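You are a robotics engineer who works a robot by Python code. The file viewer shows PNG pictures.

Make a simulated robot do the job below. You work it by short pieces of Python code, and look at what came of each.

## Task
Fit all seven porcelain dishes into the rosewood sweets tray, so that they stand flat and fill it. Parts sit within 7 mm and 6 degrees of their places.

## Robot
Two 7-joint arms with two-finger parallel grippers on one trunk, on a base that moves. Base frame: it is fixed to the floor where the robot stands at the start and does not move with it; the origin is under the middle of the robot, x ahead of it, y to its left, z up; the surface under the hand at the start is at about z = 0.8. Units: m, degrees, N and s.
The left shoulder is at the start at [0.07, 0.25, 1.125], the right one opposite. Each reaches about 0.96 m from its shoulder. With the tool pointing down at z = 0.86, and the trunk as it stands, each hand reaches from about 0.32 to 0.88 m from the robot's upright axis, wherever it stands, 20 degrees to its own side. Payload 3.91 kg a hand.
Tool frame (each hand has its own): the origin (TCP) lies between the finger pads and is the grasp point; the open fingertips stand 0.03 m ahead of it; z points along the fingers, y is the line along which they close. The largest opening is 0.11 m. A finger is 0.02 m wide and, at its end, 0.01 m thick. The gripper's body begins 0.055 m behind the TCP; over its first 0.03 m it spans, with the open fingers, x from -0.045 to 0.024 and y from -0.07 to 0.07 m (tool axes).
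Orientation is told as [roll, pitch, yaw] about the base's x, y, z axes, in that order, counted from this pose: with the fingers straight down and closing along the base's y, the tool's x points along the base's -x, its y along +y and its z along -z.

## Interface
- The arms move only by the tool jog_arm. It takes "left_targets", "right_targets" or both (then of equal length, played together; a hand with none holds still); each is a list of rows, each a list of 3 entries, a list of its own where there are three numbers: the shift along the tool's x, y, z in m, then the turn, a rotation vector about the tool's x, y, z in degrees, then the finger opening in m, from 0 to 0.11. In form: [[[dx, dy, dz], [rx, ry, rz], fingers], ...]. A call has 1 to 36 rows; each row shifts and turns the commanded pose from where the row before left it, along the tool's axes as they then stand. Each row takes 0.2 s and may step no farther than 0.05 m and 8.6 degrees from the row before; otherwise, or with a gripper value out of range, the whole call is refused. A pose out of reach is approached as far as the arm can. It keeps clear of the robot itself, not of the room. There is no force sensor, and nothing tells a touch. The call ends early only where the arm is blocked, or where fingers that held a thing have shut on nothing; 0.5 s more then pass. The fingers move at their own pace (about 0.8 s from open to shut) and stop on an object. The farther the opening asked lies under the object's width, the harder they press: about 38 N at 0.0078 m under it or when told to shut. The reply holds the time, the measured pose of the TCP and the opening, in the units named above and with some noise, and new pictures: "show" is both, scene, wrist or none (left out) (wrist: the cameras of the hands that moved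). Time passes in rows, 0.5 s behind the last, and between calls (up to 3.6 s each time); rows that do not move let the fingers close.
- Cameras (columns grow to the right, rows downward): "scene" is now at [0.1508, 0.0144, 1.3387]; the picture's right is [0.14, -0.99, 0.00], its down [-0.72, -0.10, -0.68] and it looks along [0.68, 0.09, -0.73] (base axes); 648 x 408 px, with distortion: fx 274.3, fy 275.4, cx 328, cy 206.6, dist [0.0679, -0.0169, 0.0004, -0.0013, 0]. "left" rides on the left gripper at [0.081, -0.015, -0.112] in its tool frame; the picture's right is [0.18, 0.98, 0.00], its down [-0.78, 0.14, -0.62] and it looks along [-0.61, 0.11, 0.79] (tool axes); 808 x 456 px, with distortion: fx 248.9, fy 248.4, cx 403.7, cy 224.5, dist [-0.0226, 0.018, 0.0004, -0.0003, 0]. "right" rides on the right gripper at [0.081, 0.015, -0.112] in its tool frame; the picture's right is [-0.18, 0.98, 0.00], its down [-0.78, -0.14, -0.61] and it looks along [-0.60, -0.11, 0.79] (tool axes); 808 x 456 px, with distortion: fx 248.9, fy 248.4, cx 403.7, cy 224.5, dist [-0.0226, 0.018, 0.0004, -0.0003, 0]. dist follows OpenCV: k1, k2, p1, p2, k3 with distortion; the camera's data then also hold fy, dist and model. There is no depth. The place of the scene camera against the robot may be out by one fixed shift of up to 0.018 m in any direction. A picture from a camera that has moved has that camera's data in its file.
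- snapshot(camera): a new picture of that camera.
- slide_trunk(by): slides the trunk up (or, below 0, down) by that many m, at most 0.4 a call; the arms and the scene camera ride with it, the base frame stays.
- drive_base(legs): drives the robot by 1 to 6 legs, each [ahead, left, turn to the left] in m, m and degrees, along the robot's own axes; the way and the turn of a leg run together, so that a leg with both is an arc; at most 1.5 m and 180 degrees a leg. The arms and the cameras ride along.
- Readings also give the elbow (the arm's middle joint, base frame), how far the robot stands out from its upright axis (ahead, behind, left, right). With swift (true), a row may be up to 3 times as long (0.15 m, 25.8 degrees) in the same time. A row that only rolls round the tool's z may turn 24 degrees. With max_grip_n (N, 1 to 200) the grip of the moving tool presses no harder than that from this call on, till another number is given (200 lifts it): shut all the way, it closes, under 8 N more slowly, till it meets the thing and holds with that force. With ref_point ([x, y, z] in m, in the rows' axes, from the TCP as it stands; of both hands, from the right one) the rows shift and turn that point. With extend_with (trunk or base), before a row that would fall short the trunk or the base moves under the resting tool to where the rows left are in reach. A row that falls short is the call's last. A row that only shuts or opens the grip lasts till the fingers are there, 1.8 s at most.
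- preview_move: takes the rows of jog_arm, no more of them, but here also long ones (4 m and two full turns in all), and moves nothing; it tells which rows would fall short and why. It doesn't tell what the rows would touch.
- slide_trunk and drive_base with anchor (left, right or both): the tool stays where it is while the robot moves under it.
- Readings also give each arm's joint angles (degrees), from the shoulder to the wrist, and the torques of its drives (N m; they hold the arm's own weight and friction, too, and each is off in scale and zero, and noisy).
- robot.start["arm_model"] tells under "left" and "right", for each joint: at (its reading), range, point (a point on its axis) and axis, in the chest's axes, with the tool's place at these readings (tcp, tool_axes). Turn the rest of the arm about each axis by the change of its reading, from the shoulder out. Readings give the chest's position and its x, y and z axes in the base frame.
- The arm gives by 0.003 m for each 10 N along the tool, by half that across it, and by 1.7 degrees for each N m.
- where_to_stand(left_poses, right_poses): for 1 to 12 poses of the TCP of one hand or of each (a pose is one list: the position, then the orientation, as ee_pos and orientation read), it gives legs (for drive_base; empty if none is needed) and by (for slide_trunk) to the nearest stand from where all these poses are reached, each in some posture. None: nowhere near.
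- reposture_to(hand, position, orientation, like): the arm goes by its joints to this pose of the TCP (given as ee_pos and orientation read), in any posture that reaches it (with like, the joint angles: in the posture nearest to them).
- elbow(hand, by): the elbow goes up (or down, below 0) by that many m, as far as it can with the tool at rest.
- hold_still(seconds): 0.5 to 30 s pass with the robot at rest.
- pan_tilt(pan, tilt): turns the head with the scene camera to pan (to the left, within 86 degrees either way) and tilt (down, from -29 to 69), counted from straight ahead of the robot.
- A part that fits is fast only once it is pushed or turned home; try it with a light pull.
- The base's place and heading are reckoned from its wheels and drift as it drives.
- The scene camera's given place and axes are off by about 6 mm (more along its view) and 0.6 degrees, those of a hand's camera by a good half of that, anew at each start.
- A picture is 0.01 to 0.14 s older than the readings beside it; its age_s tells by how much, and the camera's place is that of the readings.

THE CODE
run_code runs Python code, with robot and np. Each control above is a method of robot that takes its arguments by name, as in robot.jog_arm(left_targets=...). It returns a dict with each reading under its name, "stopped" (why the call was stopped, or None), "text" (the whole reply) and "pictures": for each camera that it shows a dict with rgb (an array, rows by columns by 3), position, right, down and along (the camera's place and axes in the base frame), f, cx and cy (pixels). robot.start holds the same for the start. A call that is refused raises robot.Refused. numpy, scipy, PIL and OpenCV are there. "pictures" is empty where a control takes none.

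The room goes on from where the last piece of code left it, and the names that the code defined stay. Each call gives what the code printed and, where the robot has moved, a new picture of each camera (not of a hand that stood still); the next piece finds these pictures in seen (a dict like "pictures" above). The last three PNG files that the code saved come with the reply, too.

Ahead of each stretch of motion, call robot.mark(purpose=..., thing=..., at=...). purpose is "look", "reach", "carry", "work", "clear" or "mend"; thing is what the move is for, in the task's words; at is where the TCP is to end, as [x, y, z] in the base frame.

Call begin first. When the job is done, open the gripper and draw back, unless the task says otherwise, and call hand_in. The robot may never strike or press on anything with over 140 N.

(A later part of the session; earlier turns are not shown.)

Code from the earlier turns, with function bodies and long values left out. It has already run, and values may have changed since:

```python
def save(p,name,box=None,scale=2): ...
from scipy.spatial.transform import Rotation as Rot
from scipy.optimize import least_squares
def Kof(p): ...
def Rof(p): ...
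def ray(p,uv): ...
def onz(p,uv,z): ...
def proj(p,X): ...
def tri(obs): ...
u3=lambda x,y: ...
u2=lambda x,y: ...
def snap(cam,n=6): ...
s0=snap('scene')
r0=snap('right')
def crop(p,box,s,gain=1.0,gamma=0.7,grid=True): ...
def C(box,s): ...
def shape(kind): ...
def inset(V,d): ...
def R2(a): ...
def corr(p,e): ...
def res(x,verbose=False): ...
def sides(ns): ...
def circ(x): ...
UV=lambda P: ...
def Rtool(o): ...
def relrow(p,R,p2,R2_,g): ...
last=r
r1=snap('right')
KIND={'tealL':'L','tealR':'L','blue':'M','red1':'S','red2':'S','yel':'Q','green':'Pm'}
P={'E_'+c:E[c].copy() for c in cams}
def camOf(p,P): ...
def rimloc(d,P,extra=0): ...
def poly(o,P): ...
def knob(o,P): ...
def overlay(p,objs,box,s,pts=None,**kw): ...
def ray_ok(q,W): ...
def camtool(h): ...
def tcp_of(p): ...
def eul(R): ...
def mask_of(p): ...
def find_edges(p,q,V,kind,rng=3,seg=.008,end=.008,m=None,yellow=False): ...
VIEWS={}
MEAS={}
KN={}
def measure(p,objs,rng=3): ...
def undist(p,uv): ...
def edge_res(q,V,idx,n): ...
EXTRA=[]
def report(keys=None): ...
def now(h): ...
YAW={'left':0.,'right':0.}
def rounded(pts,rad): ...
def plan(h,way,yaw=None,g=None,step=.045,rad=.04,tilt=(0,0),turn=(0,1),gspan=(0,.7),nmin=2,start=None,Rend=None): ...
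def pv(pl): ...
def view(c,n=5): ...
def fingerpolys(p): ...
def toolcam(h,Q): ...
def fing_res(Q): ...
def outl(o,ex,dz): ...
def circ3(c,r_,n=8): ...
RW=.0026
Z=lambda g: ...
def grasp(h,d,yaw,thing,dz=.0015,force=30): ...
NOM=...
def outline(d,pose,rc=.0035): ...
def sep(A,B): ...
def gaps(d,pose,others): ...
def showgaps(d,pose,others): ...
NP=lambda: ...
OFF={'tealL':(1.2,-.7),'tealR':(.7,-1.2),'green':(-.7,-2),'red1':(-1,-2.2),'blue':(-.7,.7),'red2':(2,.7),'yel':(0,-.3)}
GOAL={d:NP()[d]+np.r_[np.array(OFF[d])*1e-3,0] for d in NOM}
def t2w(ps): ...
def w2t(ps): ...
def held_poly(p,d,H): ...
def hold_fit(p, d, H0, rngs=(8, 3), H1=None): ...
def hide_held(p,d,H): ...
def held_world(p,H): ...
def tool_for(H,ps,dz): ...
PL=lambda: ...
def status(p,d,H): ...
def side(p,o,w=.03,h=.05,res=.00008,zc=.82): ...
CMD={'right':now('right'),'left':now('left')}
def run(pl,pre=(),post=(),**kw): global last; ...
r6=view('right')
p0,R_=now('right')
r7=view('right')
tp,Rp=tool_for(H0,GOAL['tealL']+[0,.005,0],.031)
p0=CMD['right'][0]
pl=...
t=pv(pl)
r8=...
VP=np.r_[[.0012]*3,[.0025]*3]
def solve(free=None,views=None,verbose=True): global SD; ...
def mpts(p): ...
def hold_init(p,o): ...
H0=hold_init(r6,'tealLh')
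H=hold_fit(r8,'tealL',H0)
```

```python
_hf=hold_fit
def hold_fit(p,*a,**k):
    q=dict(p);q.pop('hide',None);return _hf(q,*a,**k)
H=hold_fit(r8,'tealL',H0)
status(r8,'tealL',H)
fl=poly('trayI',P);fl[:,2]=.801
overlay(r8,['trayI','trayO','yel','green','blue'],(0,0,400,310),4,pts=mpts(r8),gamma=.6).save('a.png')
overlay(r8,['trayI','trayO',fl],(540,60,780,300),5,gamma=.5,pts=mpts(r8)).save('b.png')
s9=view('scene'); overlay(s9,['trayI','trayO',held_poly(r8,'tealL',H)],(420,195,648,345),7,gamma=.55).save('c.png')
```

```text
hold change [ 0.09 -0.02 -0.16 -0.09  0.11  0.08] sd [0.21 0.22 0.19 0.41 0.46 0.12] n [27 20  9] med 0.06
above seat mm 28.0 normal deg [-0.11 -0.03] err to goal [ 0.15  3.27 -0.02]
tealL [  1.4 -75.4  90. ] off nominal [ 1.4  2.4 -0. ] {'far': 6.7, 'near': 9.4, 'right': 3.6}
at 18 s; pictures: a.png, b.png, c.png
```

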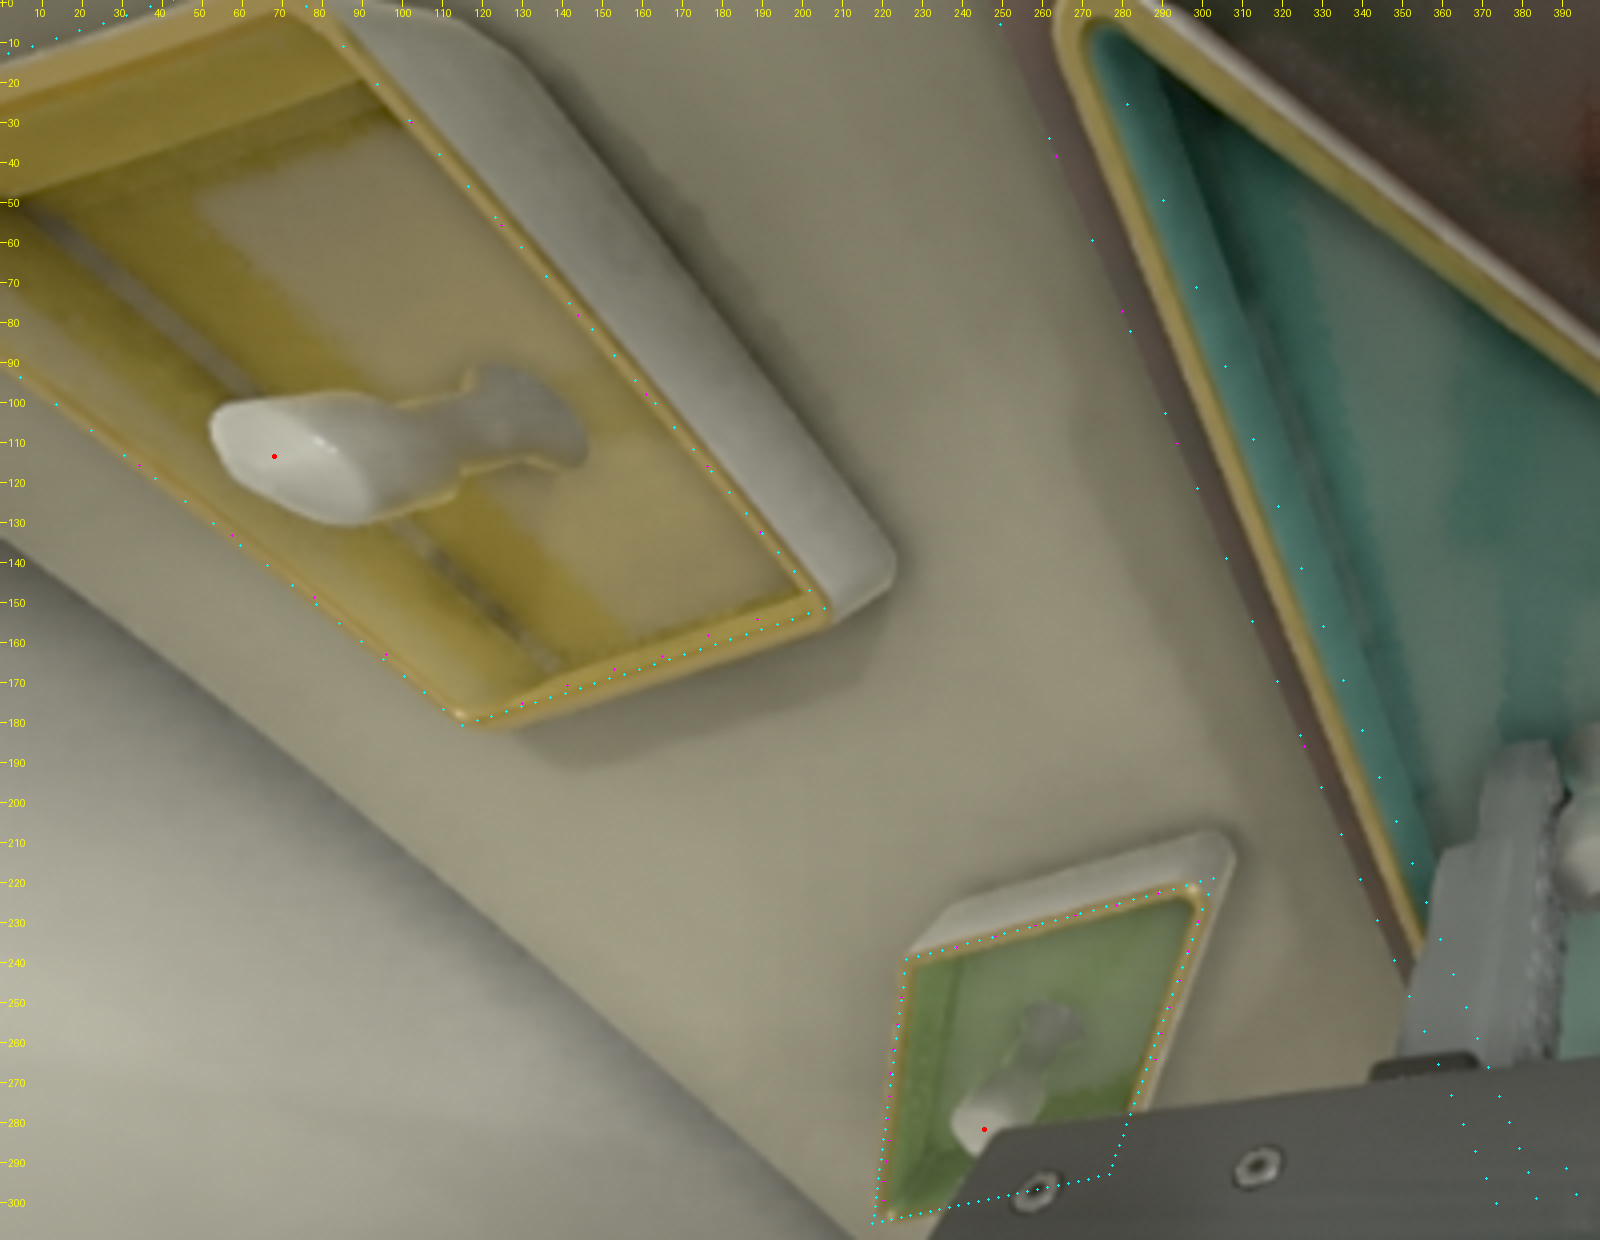

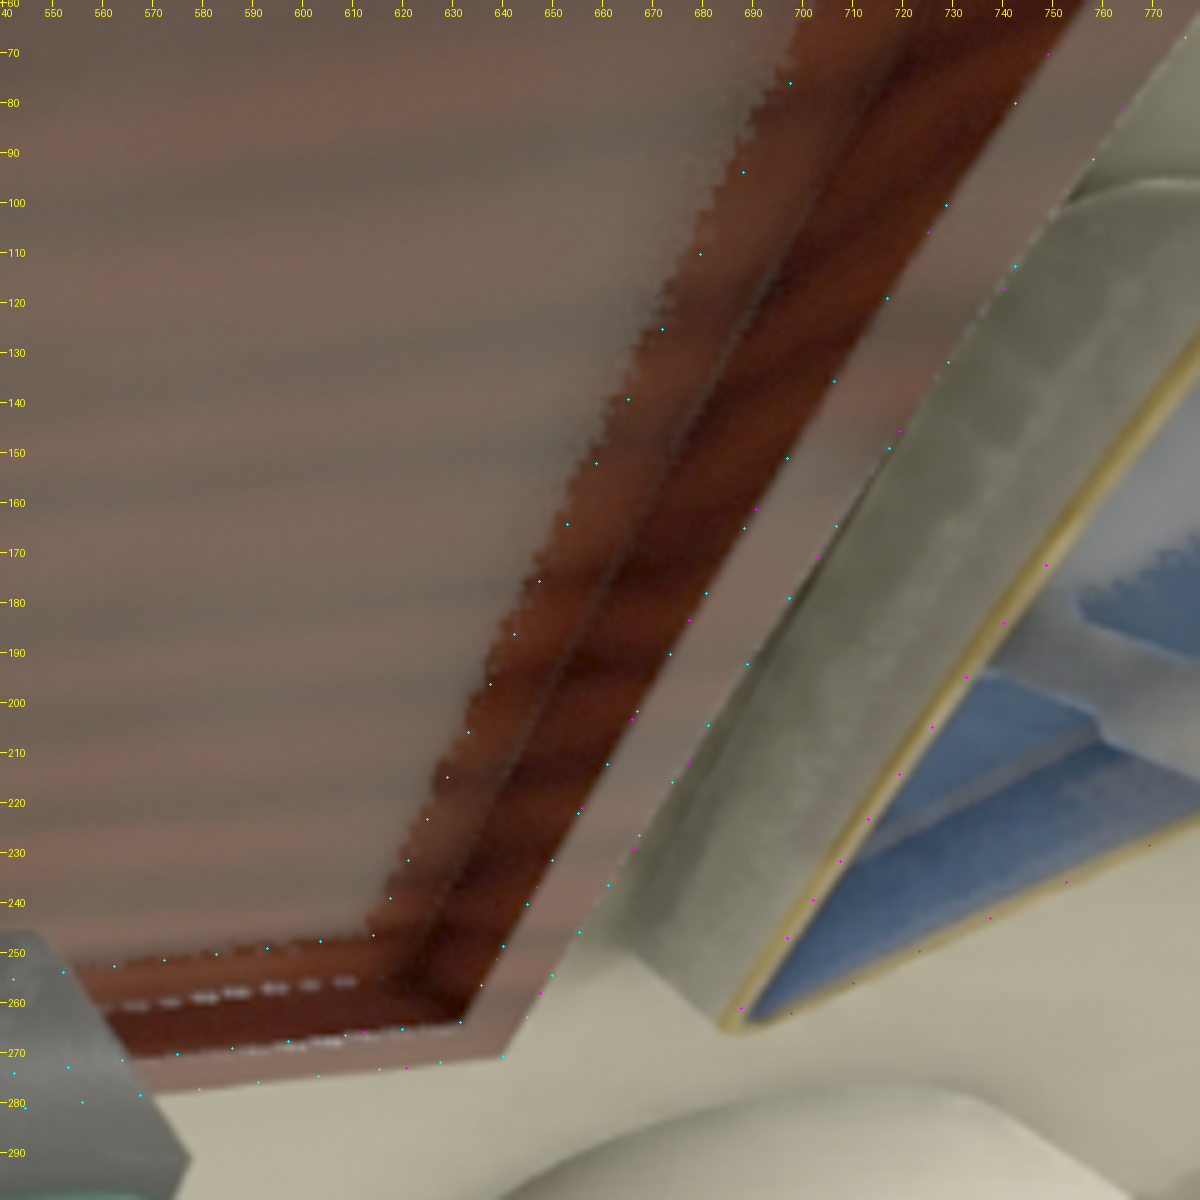

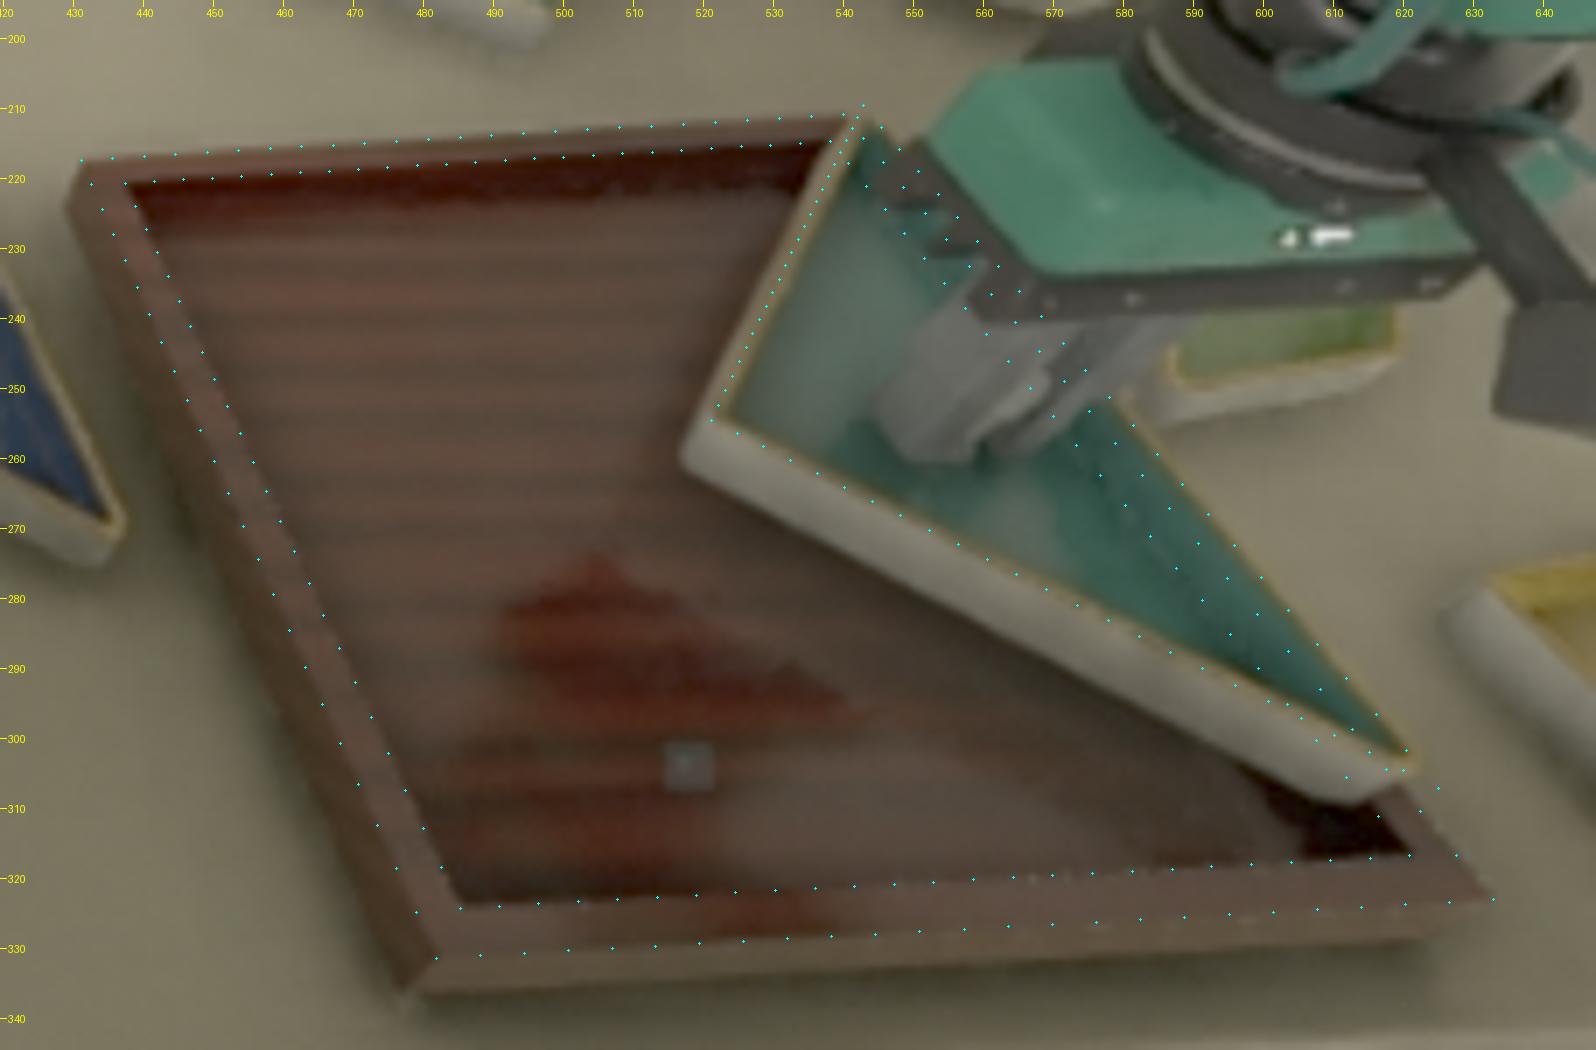

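```python
c8=C((540,60),5); q=camOf(r8,P); V=poly('trayI',P)
for j,uv in((2,[c8(870,100),c8(680,430),c8(560,680),c8(440,910)]),(1,[c8(130,1008),c8(345,982)])):
    for u in uv: print(j,least_squares(lambda z:edge_res(q,np.c_[V[:,:2],np.full(4,z[0])],[j],undist(r8,[u])),[.81]).x)
_fe=find_edges
def find_edges(p,q,V,kind,rng=3,seg=.008,end=.008,m=None,yellow=False):
    if not yellow: return _fe(p,q,V,kind,rng,seg,end,m)
    # outer border of the yellow dish, from colour; then half a rim inward
    im=np.asarray(p['rgb'],np.float32); ch=np.clip((im[...,0]-im[...,2])/(im[...,0]+15),0,.45)*30
    p2=dict(p);p2['rgb']=np.stack([ch**2,im[...,0]*.5,0*ch],-1)
    c=V.mean(0); r_=np.linalg.norm((V[0]+V[1])/2-c); Vo=c+(V-c)*(1+RW/2/r_); out=[]
    for i,uv,_,sc_ in _fe(p2,q,Vo,'edge',rng,seg,end,m):
        a,b=proj(q,V[[i,(i+1)%4]]);e=(b-a)/np.linalg.norm(b-a);n=np.array([-e[1],e[0]]);n*=np.sign(n@(proj(q,c)-a))
        out.append((i,uv+n*sc_*RW/2,RW,sc_))
    return out
for rng in(6,3):
    for p in(s0,r0,r1,r8): measure(p,['yel'],rng if p is r8 else 2.5)
    solve(free=['yel'],verbose=False)
s9['hide']=[[(515,260),(538,205),(648,180),(648,310),(610,312)]]
measure(s9,['trayI','trayO','blue','tealR'],2.5)
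solve(verbose=['r8','r1','s9'])
report(['E_right','tray','trayS','dishS','zrim','yel','green','V_r8','V_s9'])
H0=hold_init(r6,'tealLh');H=hold_fit(r8,'tealL',H0);status(r8,'tealL',H)
overlay(r8,['trayI','trayO','yel','green','blue'],(0,0,400,310),4,pts=mpts(r8),gamma=.6).save('a.png')
```

```text
2 [0.8107]
2 [0.81]
2 [0.8115]
2 [0.811]
1 [0.812]
1 [0.8118]
  r1 trayI 45 med|e| 0.07 {0: (13, 0.0), 1: (6, -0.0), 2: (13, -0.0), 3: (13, 0.1)}
  r1 trayO 38 med|e| 0.15 {0: (15, -0.0), 1: (6, 0.4), 2: (9, -0.2), 3: (8, -0.3)}
  r1 tealL 15 med|e| 0.10 {1: (8, 0.0), 2: (7, 0.1)}
  r1 tealR 11 med|e| 0.05 {1: (5, 0.0), 2: (6, -0.0)}
  r1 blue 35 med|e| 0.11 {0: (10, -0.2), 1: (15, -0.0), 2: (10, -0.1)}
  r1 red1 9 med|e| 0.11 {1: (3, 0.1), 2: (6, -0.2)}
  r1 yel 28 med|e| 0.35 {0: (7, -0.1), 1: (7, 0.4), 2: (7, 0.4), 3: (7, 0.4)}
  r1 green 31 med|e| 0.13 {0: (6, -0.2), 1: (9, -0.2), 2: (6, 0.1), 3: (10, -0.1)}
  r8 trayI 10 med|e| 0.07 {1: (1, -0.4), 2: (9, -0.0)}
  r8 trayO 14 med|e| 0.38 {0: (4, 0.2), 1: (1, 0.3), 2: (9, 0.5)}
  r8 yel 20 med|e| 0.32 {0: (7, 0.1), 1: (7, 0.4), 2: (1, -0.8), 3: (5, 0.4)}
  r8 green 22 med|e| 0.23 {0: (6, 0.2), 1: (10, 0.1), 3: (6, -0.0)}
  r8 blue 17 med|e| 0.18 {1: (10, -0.1), 2: (7, -0.3)}
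  s9 trayI 38 med|e| 0.08 {1: (12, -0.0), 2: (13, -0.1), 3: (13, -0.0)}
  s9 trayO 36 med|e| 0.08 {1: (13, -0.0), 2: (13, -0.0), 3: (10, 0.1)}
  s9 blue 32 med|e| 0.07 {0: (10, -0.1), 1: (14, -0.1), 2: (8, 0.0)}
  s9 tealR 50 med|e| 0.14 {0: (15, 0.0), 1: (21, 0.2), 2: (14, 0.2)}
E_right [ 1.8 -3.  -4.2] [-0.02  0.01 -0.11] sd [0.3 0.6 0.9]
tray [ 0.6184 -0.1646 11.4641] sd [0.001  0.0009 0.1237]
trayS [0.2329 0.2551 0.8242] sd [0.0005 0.0006 0.0011]
dishS [0.234  0.0026] sd [0.0013 0.0002]
zrim [0.8195] sd [0.0011]
yel [  0.5897  -0.416  -27.6529] sd [0.0013 0.0014 0.4252]
green [  0.7288  -0.3765 153.3814] sd [0.0014 0.0014 0.263 ]
V_r8 [-0.7  0.3  0.9] [-0.03 -0.07  0.12] sd [1.  0.8 0.7]
V_s9 [0.1 0.  0.2] [-0.02 -0.   -0.01] sd [1. 1. 1.]
hold change [ 0.09 -0.02 -0.14 -0.11  0.13  0.08] sd [0.21 0.22 0.2  0.41 0.46 0.11] n [27 20  9] med 0.05
above seat mm 27.2 normal deg [-0.1  -0.03] err to goal [ 0.08  3.03 -0.05]
tealL [  1.3 -75.6  89.9] off nominal [ 1.3  2.  -0.1] {'far': 6.4, 'near': 8.9, 'right': 3.1}
at 18 s; pictures: a.png
```

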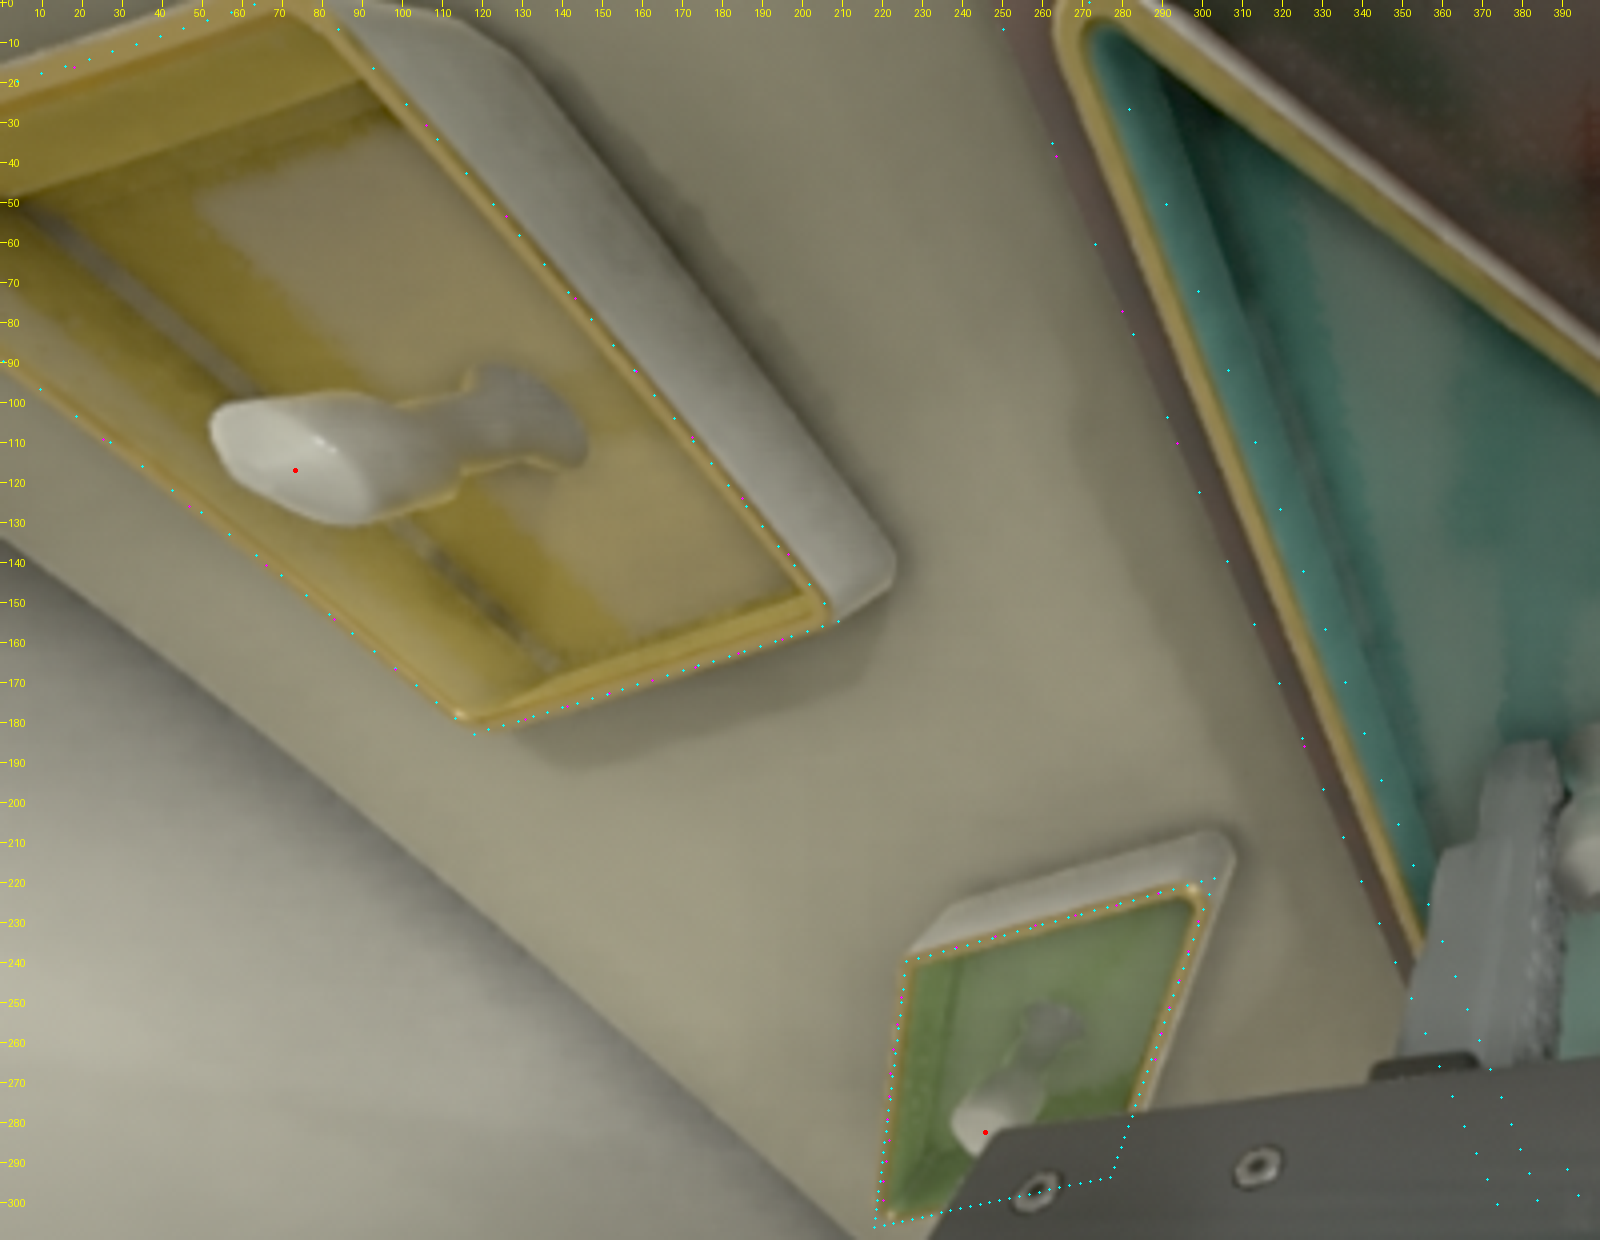

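```python
P['floor']=np.array([.011]); EXTRA.append(lambda Q:(Q['floor'][0]-.011)/.001)
def regoal():
    for d in NOM: GOAL[d]=NP()[d]+np.r_[np.array(OFF[d])*1e-3,0]
regoal()
def seat(p,d,H,dz=0.,goal=None,down_first=.6,step=.007,nmin=3):
    h=p['cam']; c,Rd=held_world(p,H); w=t2w(GOAL[d] if goal is None else goal)
    D=np.r_[w[:2],P['zrim'][0]+P['floor'][0]+dz]-c
    da=(w[2]-Rot.from_matrix(Rd).as_euler('xyz',degrees=True)[2]+180)%360-180
    t,R=now(h); print('move',(D*1e3).round(1),round(da,2))
    pl=plan(h,[t+D*[.2,.2,down_first],t+D*[1,1,.9],t+D] if down_first else [t+D*[1,1,.15],t+D],Rend=Rot.from_euler('z',da,degrees=True).as_matrix()@R,step=step,rad=.003,turn=(0,.5 if down_first else .2),nmin=nmin)
    return run(pl)
def check(h,d,objs,H0,show=True,rngs=(5,3)):
    p=view(h); H=hold_fit(p,d,H0); hide_held(p,d,H)
    for rng in rngs:
        measure(p,objs,rng); solve(free=['V_'+p['id']],views=[p['id']],verbose=rng==rngs[-1])
    report(['V_'+p['id']]); ps=status(p,d,H)
    if show: overlay(p,objs+[held_poly(p,d,H)],(100,0,730,310),3,pts=mpts(p),gamma=.6).save('a.png')
    return p,H,ps
seat(r8,'tealL',H)
r10,H,ps=check('right','tealL',['trayI','trayO','yel','green','blue'],H0)
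```

```text
move [  0.5  -2.7 -17.2] 0.05
rows 4 stopped None clock 19.3
 tcp [ 0.6341 -0.2413  0.8525] [ 0.12  0.46 11.5 ] err mm [-0.  -1.3  3.3] vs cmd [-0.9 -0.9  0.8] [ 0.07  0.12 -0.12] read [0.6343, -0.239, 0.8528] [0.2, 0.4, 11.5] g 0.0147
 q [91.0, 68.8, -103.7, 108.6, -93.5, 77.9, -151.5] elbow [0.3447, -0.4573, 1.1238] tau [16.4, 0.88, 7.37, -1.36, 0.0, -0.05, 0.06] chest [0.114, 0.16, 1.1262]
hold change [ 0.04 -0.01 -0.07 -0.19  0.15  0.06] sd [0.21 0.22 0.2  0.42 0.46 0.12] n [27 20  9] med 0.05
  r10 trayI 9 med|e| 0.13 {1: (1, -0.2), 2: (8, 0.1)}
  r10 trayO 16 med|e| 0.31 {0: (6, 0.3), 1: (2, 0.2), 2: (8, 0.2)}
  r10 yel 18 med|e| 0.26 {0: (7, 0.1), 1: (7, 0.3), 3: (4, 0.3)}
  r10 green 20 med|e| 0.12 {0: (6, 0.1), 1: (10, 0.1), 3: (4, 0.1)}
  r10 blue 9 med|e| 0.30 {1: (4, -0.0), 2: (5, -0.3)}
V_r10 [0.3 0.2 0.8] [-0.02  0.04  0.06] sd [0.3 0.4 0.2]
above seat mm 3.2 normal deg [-0.08  0.  ] err to goal [-0.21 -0.02 -0.06]
tealL [  1.  -78.4  89.9] off nominal [ 1.  -0.7 -0.1] {'far': 6.7, 'near': 8.6, 'right': 0.3}
at 19 s; pictures: scene, right, a.png
```

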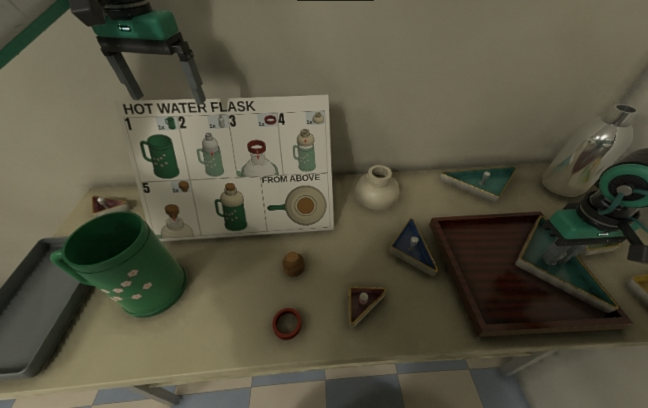

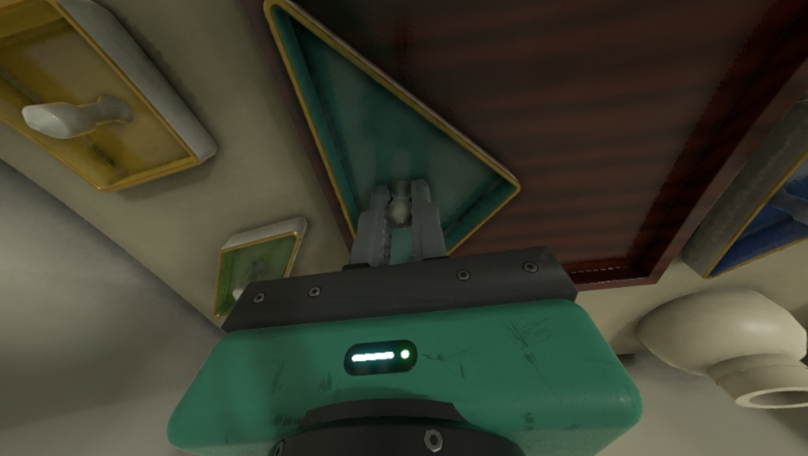

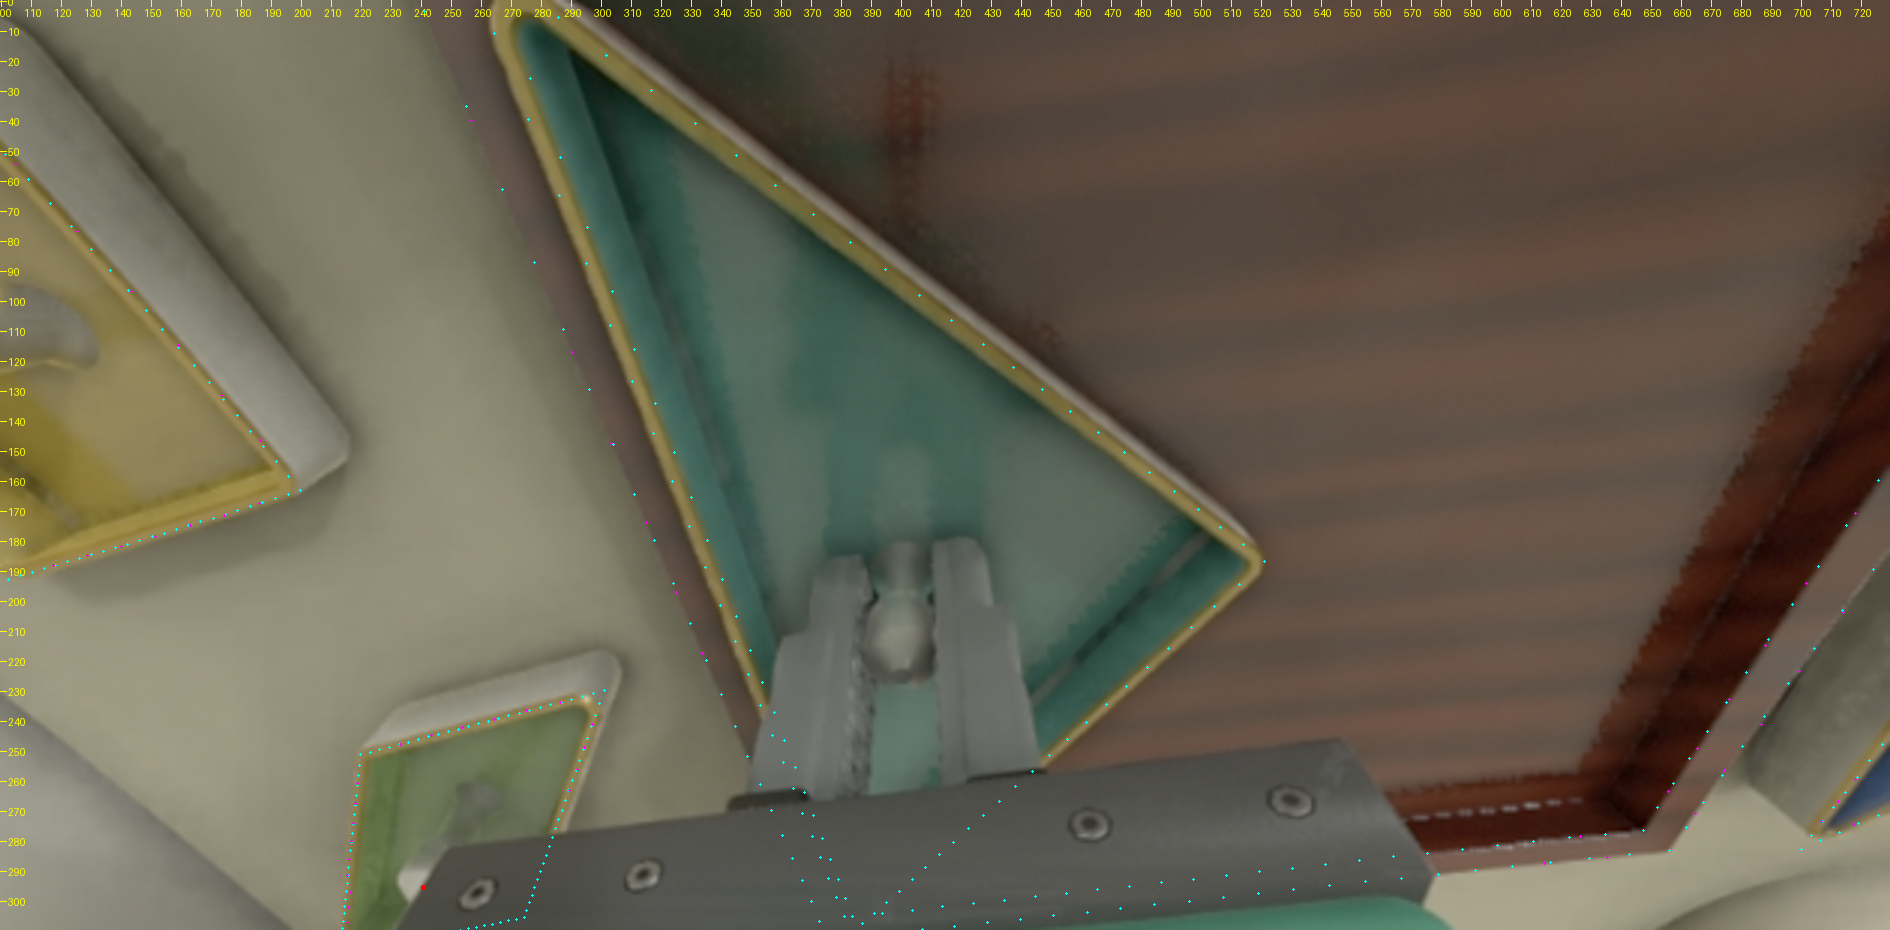

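```python
P['floor']=np.array([.014]); EXTRA[-1]=lambda Q:(Q['floor'][0]-.014)/.001
P['tealL@']=t2w(ps)
def release(h,thing,g=.032):
    t,R=now(h); robot.mark(purpose='clear',thing=thing,at=[float(x) for x in t])
    return run(dict(h=h,rows=[Z(g)],yaw=YAW[h],end=t))
release('right','large teal dish (near)',.034)
p0=CMD['right'][0]; k=P['tealR']; tgt=np.r_[k[:2],.8405]
pl=plan('right',[np.r_[p0[:2],.915],np.r_[k[:2],.915],tgt],yaw=0,rad=[.03,.035],step=.04,turn=(.15,.8),start=CMD['right'])
t=pv(pl);print(t)
if t.startswith('every'):
    robot.mark(purpose='reach',thing='large teal dish (far)',at=[float(x) for x in tgt])
    run(pl); r11=view('right')
    overlay(r11,['tealR','tealL@','trayI','trayO'],(100,0,730,310),3,gamma=.6).save('a.png')
```

```text
rows 1 stopped None clock 19.9
 tcp [ 0.6334 -0.2409  0.8491] [ 0.15  0.45 11.4 ] err mm [-0.7  0.4 -3.4] vs cmd [-1.6 -0.5 -2.6] [ 0.1   0.12 -0.22] read [0.6343, -0.2384, 0.85] [0.1, 0.5, 11.4] g 0.0341
 q [90.8, 68.7, -103.8, 108.5, -93.7, 77.8, -151.4] elbow [0.3429, -0.4539, 1.1221] tau [17.97, 1.24, 8.66, -0.46, 0.0, -0.25, 0.1] chest [0.1144, 0.1596, 1.126]
every row is in reach
rows 12 stopped None clock 23.5
 tcp [ 0.8819 -0.1741  0.8378] [0.03 0.11 0.03] err mm [-2.4 -1.9 -2.7] vs cmd [-2.4 -1.9 -2.7] [0.03 0.11 0.03] read [0.8818, -0.1734, 0.8383] [0.1, 0.1, -0.1] g 0.0341
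 q [86.4, 31.2, -99.4, 52.0, -85.4, 79.0, -159.5] elbow [0.5306, -0.2831, 1.0971] tau [31.18, 2.1, 6.91, -1.71, 0.09, -0.15, 0.17] chest [0.1153, 0.1604, 1.1256]
at 23 s; pictures: scene, right, a.png
```

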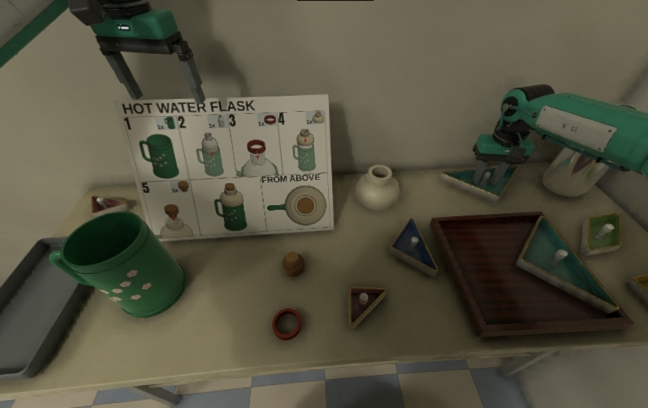

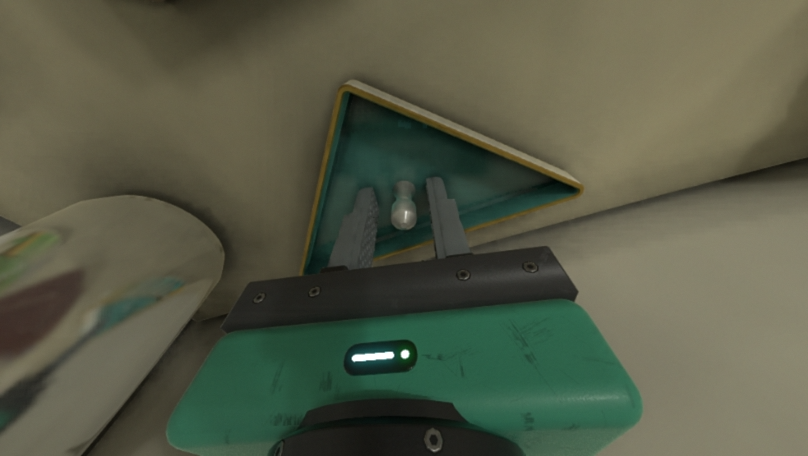

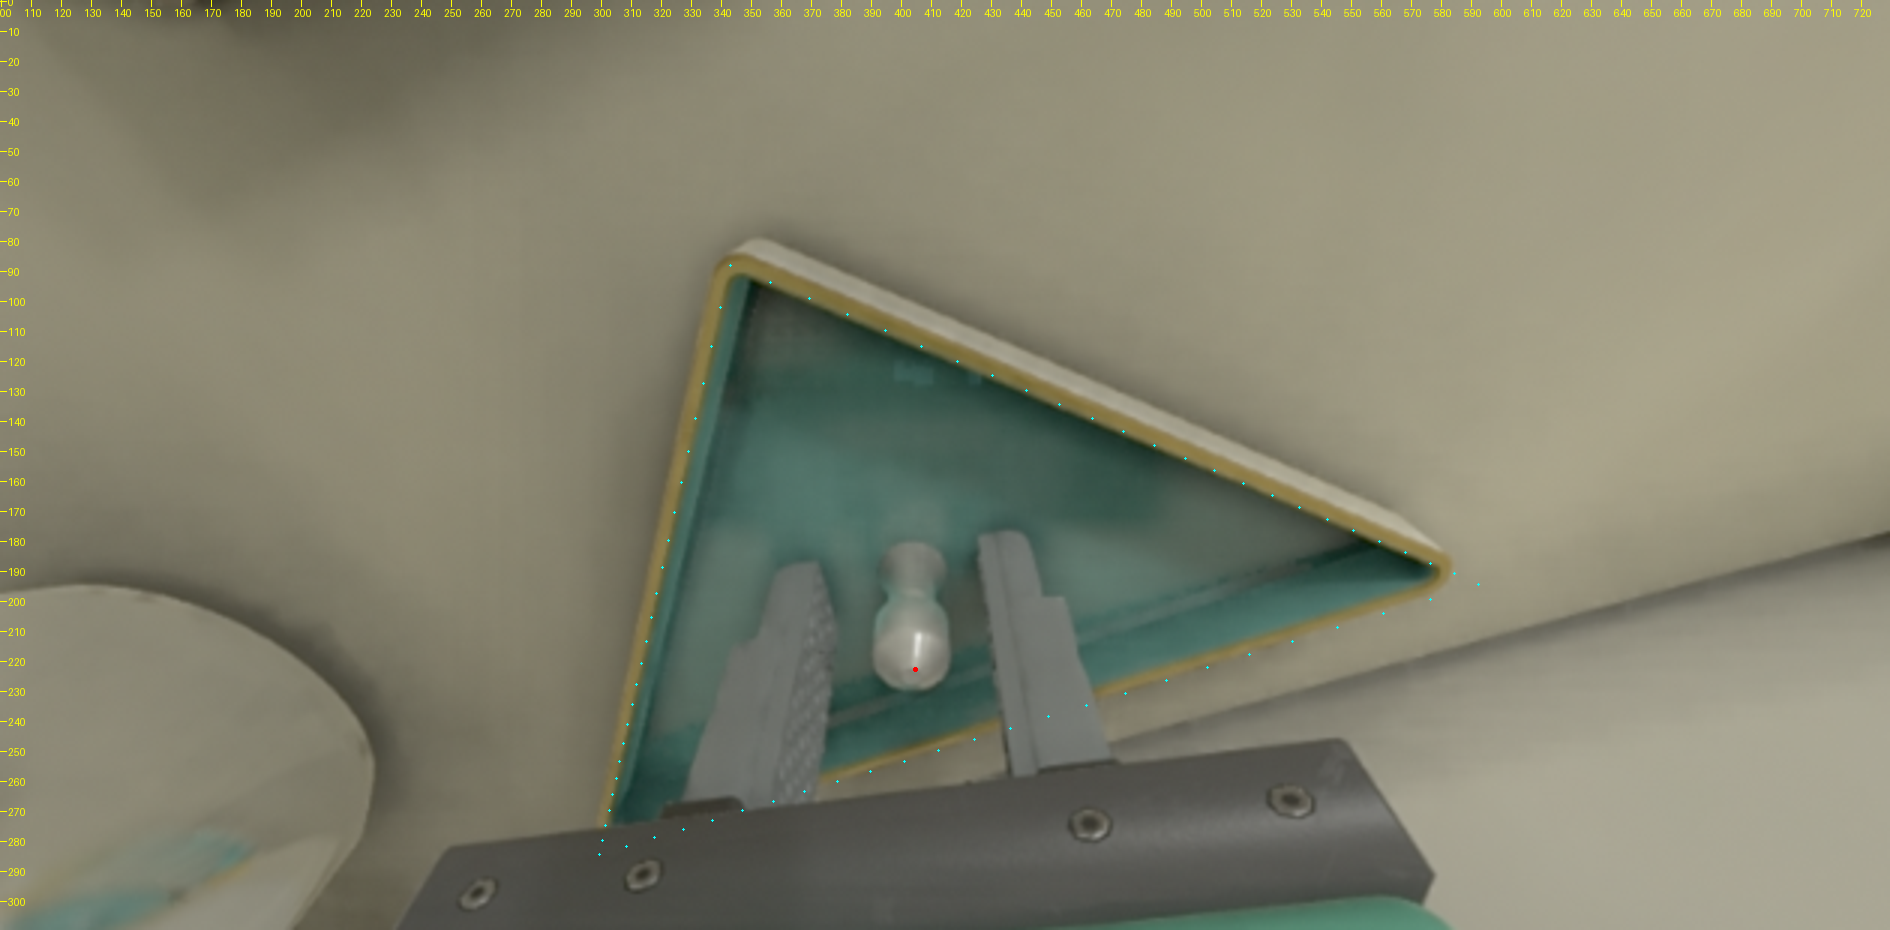

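```python
s12=view('scene'); measure(s12,['trayI','trayO','blue','tealL@','green','red1'],3)
measure(r11,['tealR'],5); solve(verbose=['s12','r11'])
report(['E_right','tray','trayS','dishS','zrim','floor','tealR','V_r11','V_s12']); regoal(); showgaps('tealL',PL()['tealL'],PL())
def grip(h,d,pv_):
    t,R=now(h); run(dict(h=h,rows=[Z(0)],yaw=YAW[h],end=t))
    p=view(h); o=d+'g'+p['id']; KIND[o]=KIND[d]; P['V_'+p['id']]=P['V_'+pv_['id']].copy()
    Hh=hold_init(p,d); P[o]=P[d]-np.r_[(R[:,1]*Hh[0][1])[:2],0]
    for rng in(6,3):
        measure(p,[o],rng); solve(free=[o],views=[p['id']],verbose=rng<4)
    H0=hold_init(p,o); print('in hand',H0[0],'dish moved',P[o]-P[d]); return p,H0
def carry(h,d,H0,off,thing,zc=.062,yaw=None,mid=(),step=.038,turn=(.15,.85),dz=.019):
    tp,Rp=tool_for(H0,GOAL[d]+np.r_[np.array(off)*1e-3,0],dz); p0=CMD[h][0]; z=tp[2]-dz-P['floor'][0]+zc
    print('hover',tp,eul(Rp))
    up=[relrow(p0,CMD[h][1],p0+[0,0,s],CMD[h][1],0) for s in(.003,)]; p1=p0+[0,0,.003]
    pl=plan(h,[np.r_[p0[:2],z]]+list(mid)+[np.r_[tp[:2],z],tp],Rend=Rp,yaw=yaw,rad=.02,turn=turn,step=step,start=(p1,CMD[h][1]))
    pl['rows']=up+pl['rows']; t=pv(pl);print(t)
    assert t.startswith('every')
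    robot.mark(purpose='carry',thing=thing+' into the sweets tray',at=[float(x) for x in tool_for(H0,GOAL[d],0)[0]])
    r=run(pl); assert not r['stopped']
r13,H0=grip('right','tealR',r11)
assert .011<last['right_grip_width']<.017
carry('right','tealR',H0,(-3,5),'large teal dish (far)',zc=.066)
r14,H,ps=check('right','tealR',['trayI','trayO','tealL@','yel','green','blue'],H0)
```

```text
s12 trayI 43 med|e| 0.11 {0: (8, 1.7), 1: (9, -0.0), 2: (13, -0.0), 3: (13, 0.1)}
  s12 trayO 47 med|e| 0.10 {0: (14, -2.1), 1: (12, -0.1), 2: (13, 0.0), 3: (8, 0.1)}
  s12 blue 31 med|e| 0.07 {0: (10, -0.1), 1: (14, -0.1), 2: (7, -0.0)}
  s12 tealL@ 52 med|e| 0.19 {0: (15, 0.1), 1: (22, 0.2), 2: (15, 0.0)}
  s12 green 32 med|e| 0.11 {0: (6, -0.3), 1: (10, 0.0), 2: (6, -0.0), 3: (10, 0.1)}
  s12 red1 21 med|e| 0.13 {0: (6, -0.0), 1: (9, -0.2), 2: (6, 0.0)}
  r11 tealR 35 med|e| 0.05 {0: (13, 0.0), 1: (7, -0.1), 2: (15, 0.0)}
E_right [ 1.8 -3.  -4.2] [-0.02  0.   -0.06] sd [0.3 0.6 0.9]
tray [ 0.6178 -0.1646 11.4266] sd [0.0007 0.0006 0.1041]
trayS [0.2328 0.255  0.8242] sd [0.0004 0.0004 0.001 ]
dishS [0.2343 0.0027] sd [0.0012 0.0002]
zrim [0.8195] sd [0.001]
floor [0.0141] sd [0.001]
tealR [  0.8836  -0.1724 193.045 ] sd [0.001  0.0008 0.1749]
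V_r11 [ 0.3  1.  -0.3] [-0.04  0.02  0.03] sd [0.8 0.7 0.7]
V_s12 [0.2 0.2 0.1] [-0.02 -0.01 -0.04] sd [0.8 1.  0.9]
tealL [  2.  -79.   89.7] off nominal [ 2.  -1.4 -0.3] {'far': 5.7, 'near': 9.4, 'right': -0.7}
rows 1 stopped None clock 24.0
 tcp [ 0.8823 -0.1738  0.838 ] [0.03 0.16 0.02] err mm [0.4 0.3 0.1] vs cmd [-2.  -1.6 -2.5] [0.03 0.16 0.02] read [0.8822, -0.1732, 0.8385] [0.1, 0.1, -0.1] g 0.0144
 q [86.4, 31.1, -99.4, 51.8, -85.4, 79.1, -159.6] elbow [0.5302, -0.2816, 1.1017] tau [30.47, 2.19, 6.73, -1.59, 0.08, -0.06, 0.13] chest [0.1153, 0.1605, 1.1256]
  r13 tealRgr13 36 med|e| 0.05 {0: (13, 0.0), 1: (8, -0.1), 2: (15, -0.0)}
in hand [-0.0008 -0.0004  0.0194] dish moved [ 0.0002 -0.0015  0.0004]
hover [ 0.6901 -0.1456  0.872 ] [ 0.0573  0.1132 -1.6128]
every row is in reach
rows 11 stopped None clock 26.8
 tcp [ 0.6884 -0.1475  0.8692] [-0.12  0.45 -1.46] err mm [-1.7 -1.9 -2.8] vs cmd [-1.7 -1.9 -2.8] [-0.18  0.34  0.15] read [0.6874, -0.1469, 0.8706] [-0.1, 0.3, -1.5] g 0.0144
 q [91.1, 54.3, -101.1, 102.7, -91.6, 80.1, -130.2] elbow [0.4273, -0.4085, 1.1271] tau [23.48, 0.99, 10.02, -1.44, 0.14, -0.09, 0.05] chest [0.1154, 0.1597, 1.1273]
hold change [-0.05  0.06  0.02  0.2  -0.11 -0.06] sd [0.08 0.18 0.29 0.28 0.55 0.11] n [25 16 28] med 0.08
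  r14 trayI 5 med|e| 0.13 {2: (5, 0.0)}
  r14 trayO 12 med|e| 0.94 {0: (10, 0.6), 2: (2, -0.5)}
  r14 tealL@ 26 med|e| 0.17 {0: (8, 2.3), 1: (18, 0.1)}
  r14 yel 7 med|e| 0.13 {0: (6, -0.1), 1: (1, 0.3)}
  r14 green 32 med|e| 0.20 {0: (6, -0.7), 1: (10, -0.0), 2: (6, -0.0), 3: (10, 0.1)}
  r14 blue 9 med|e| 0.25 {1: (2, -0.1), 2: (7, -0.2)}
V_r14 [-0.7  0.7 -0.2] [-0.11 -0.07  0.09] sd [0.4 0.4 0.2]
above seat mm 16.9 normal deg [0.3 0.4] err to goal [-4.81  2.41 -0.02]
tealR [ 73.5   1.2 180. ] off nominal [-4.1  1.2 -0. ] {'far': 5.2, 'left': 6.3, 'right': 8.7, 'tealL': -0.7}
at 27 s; pictures: scene, right, a.png
```

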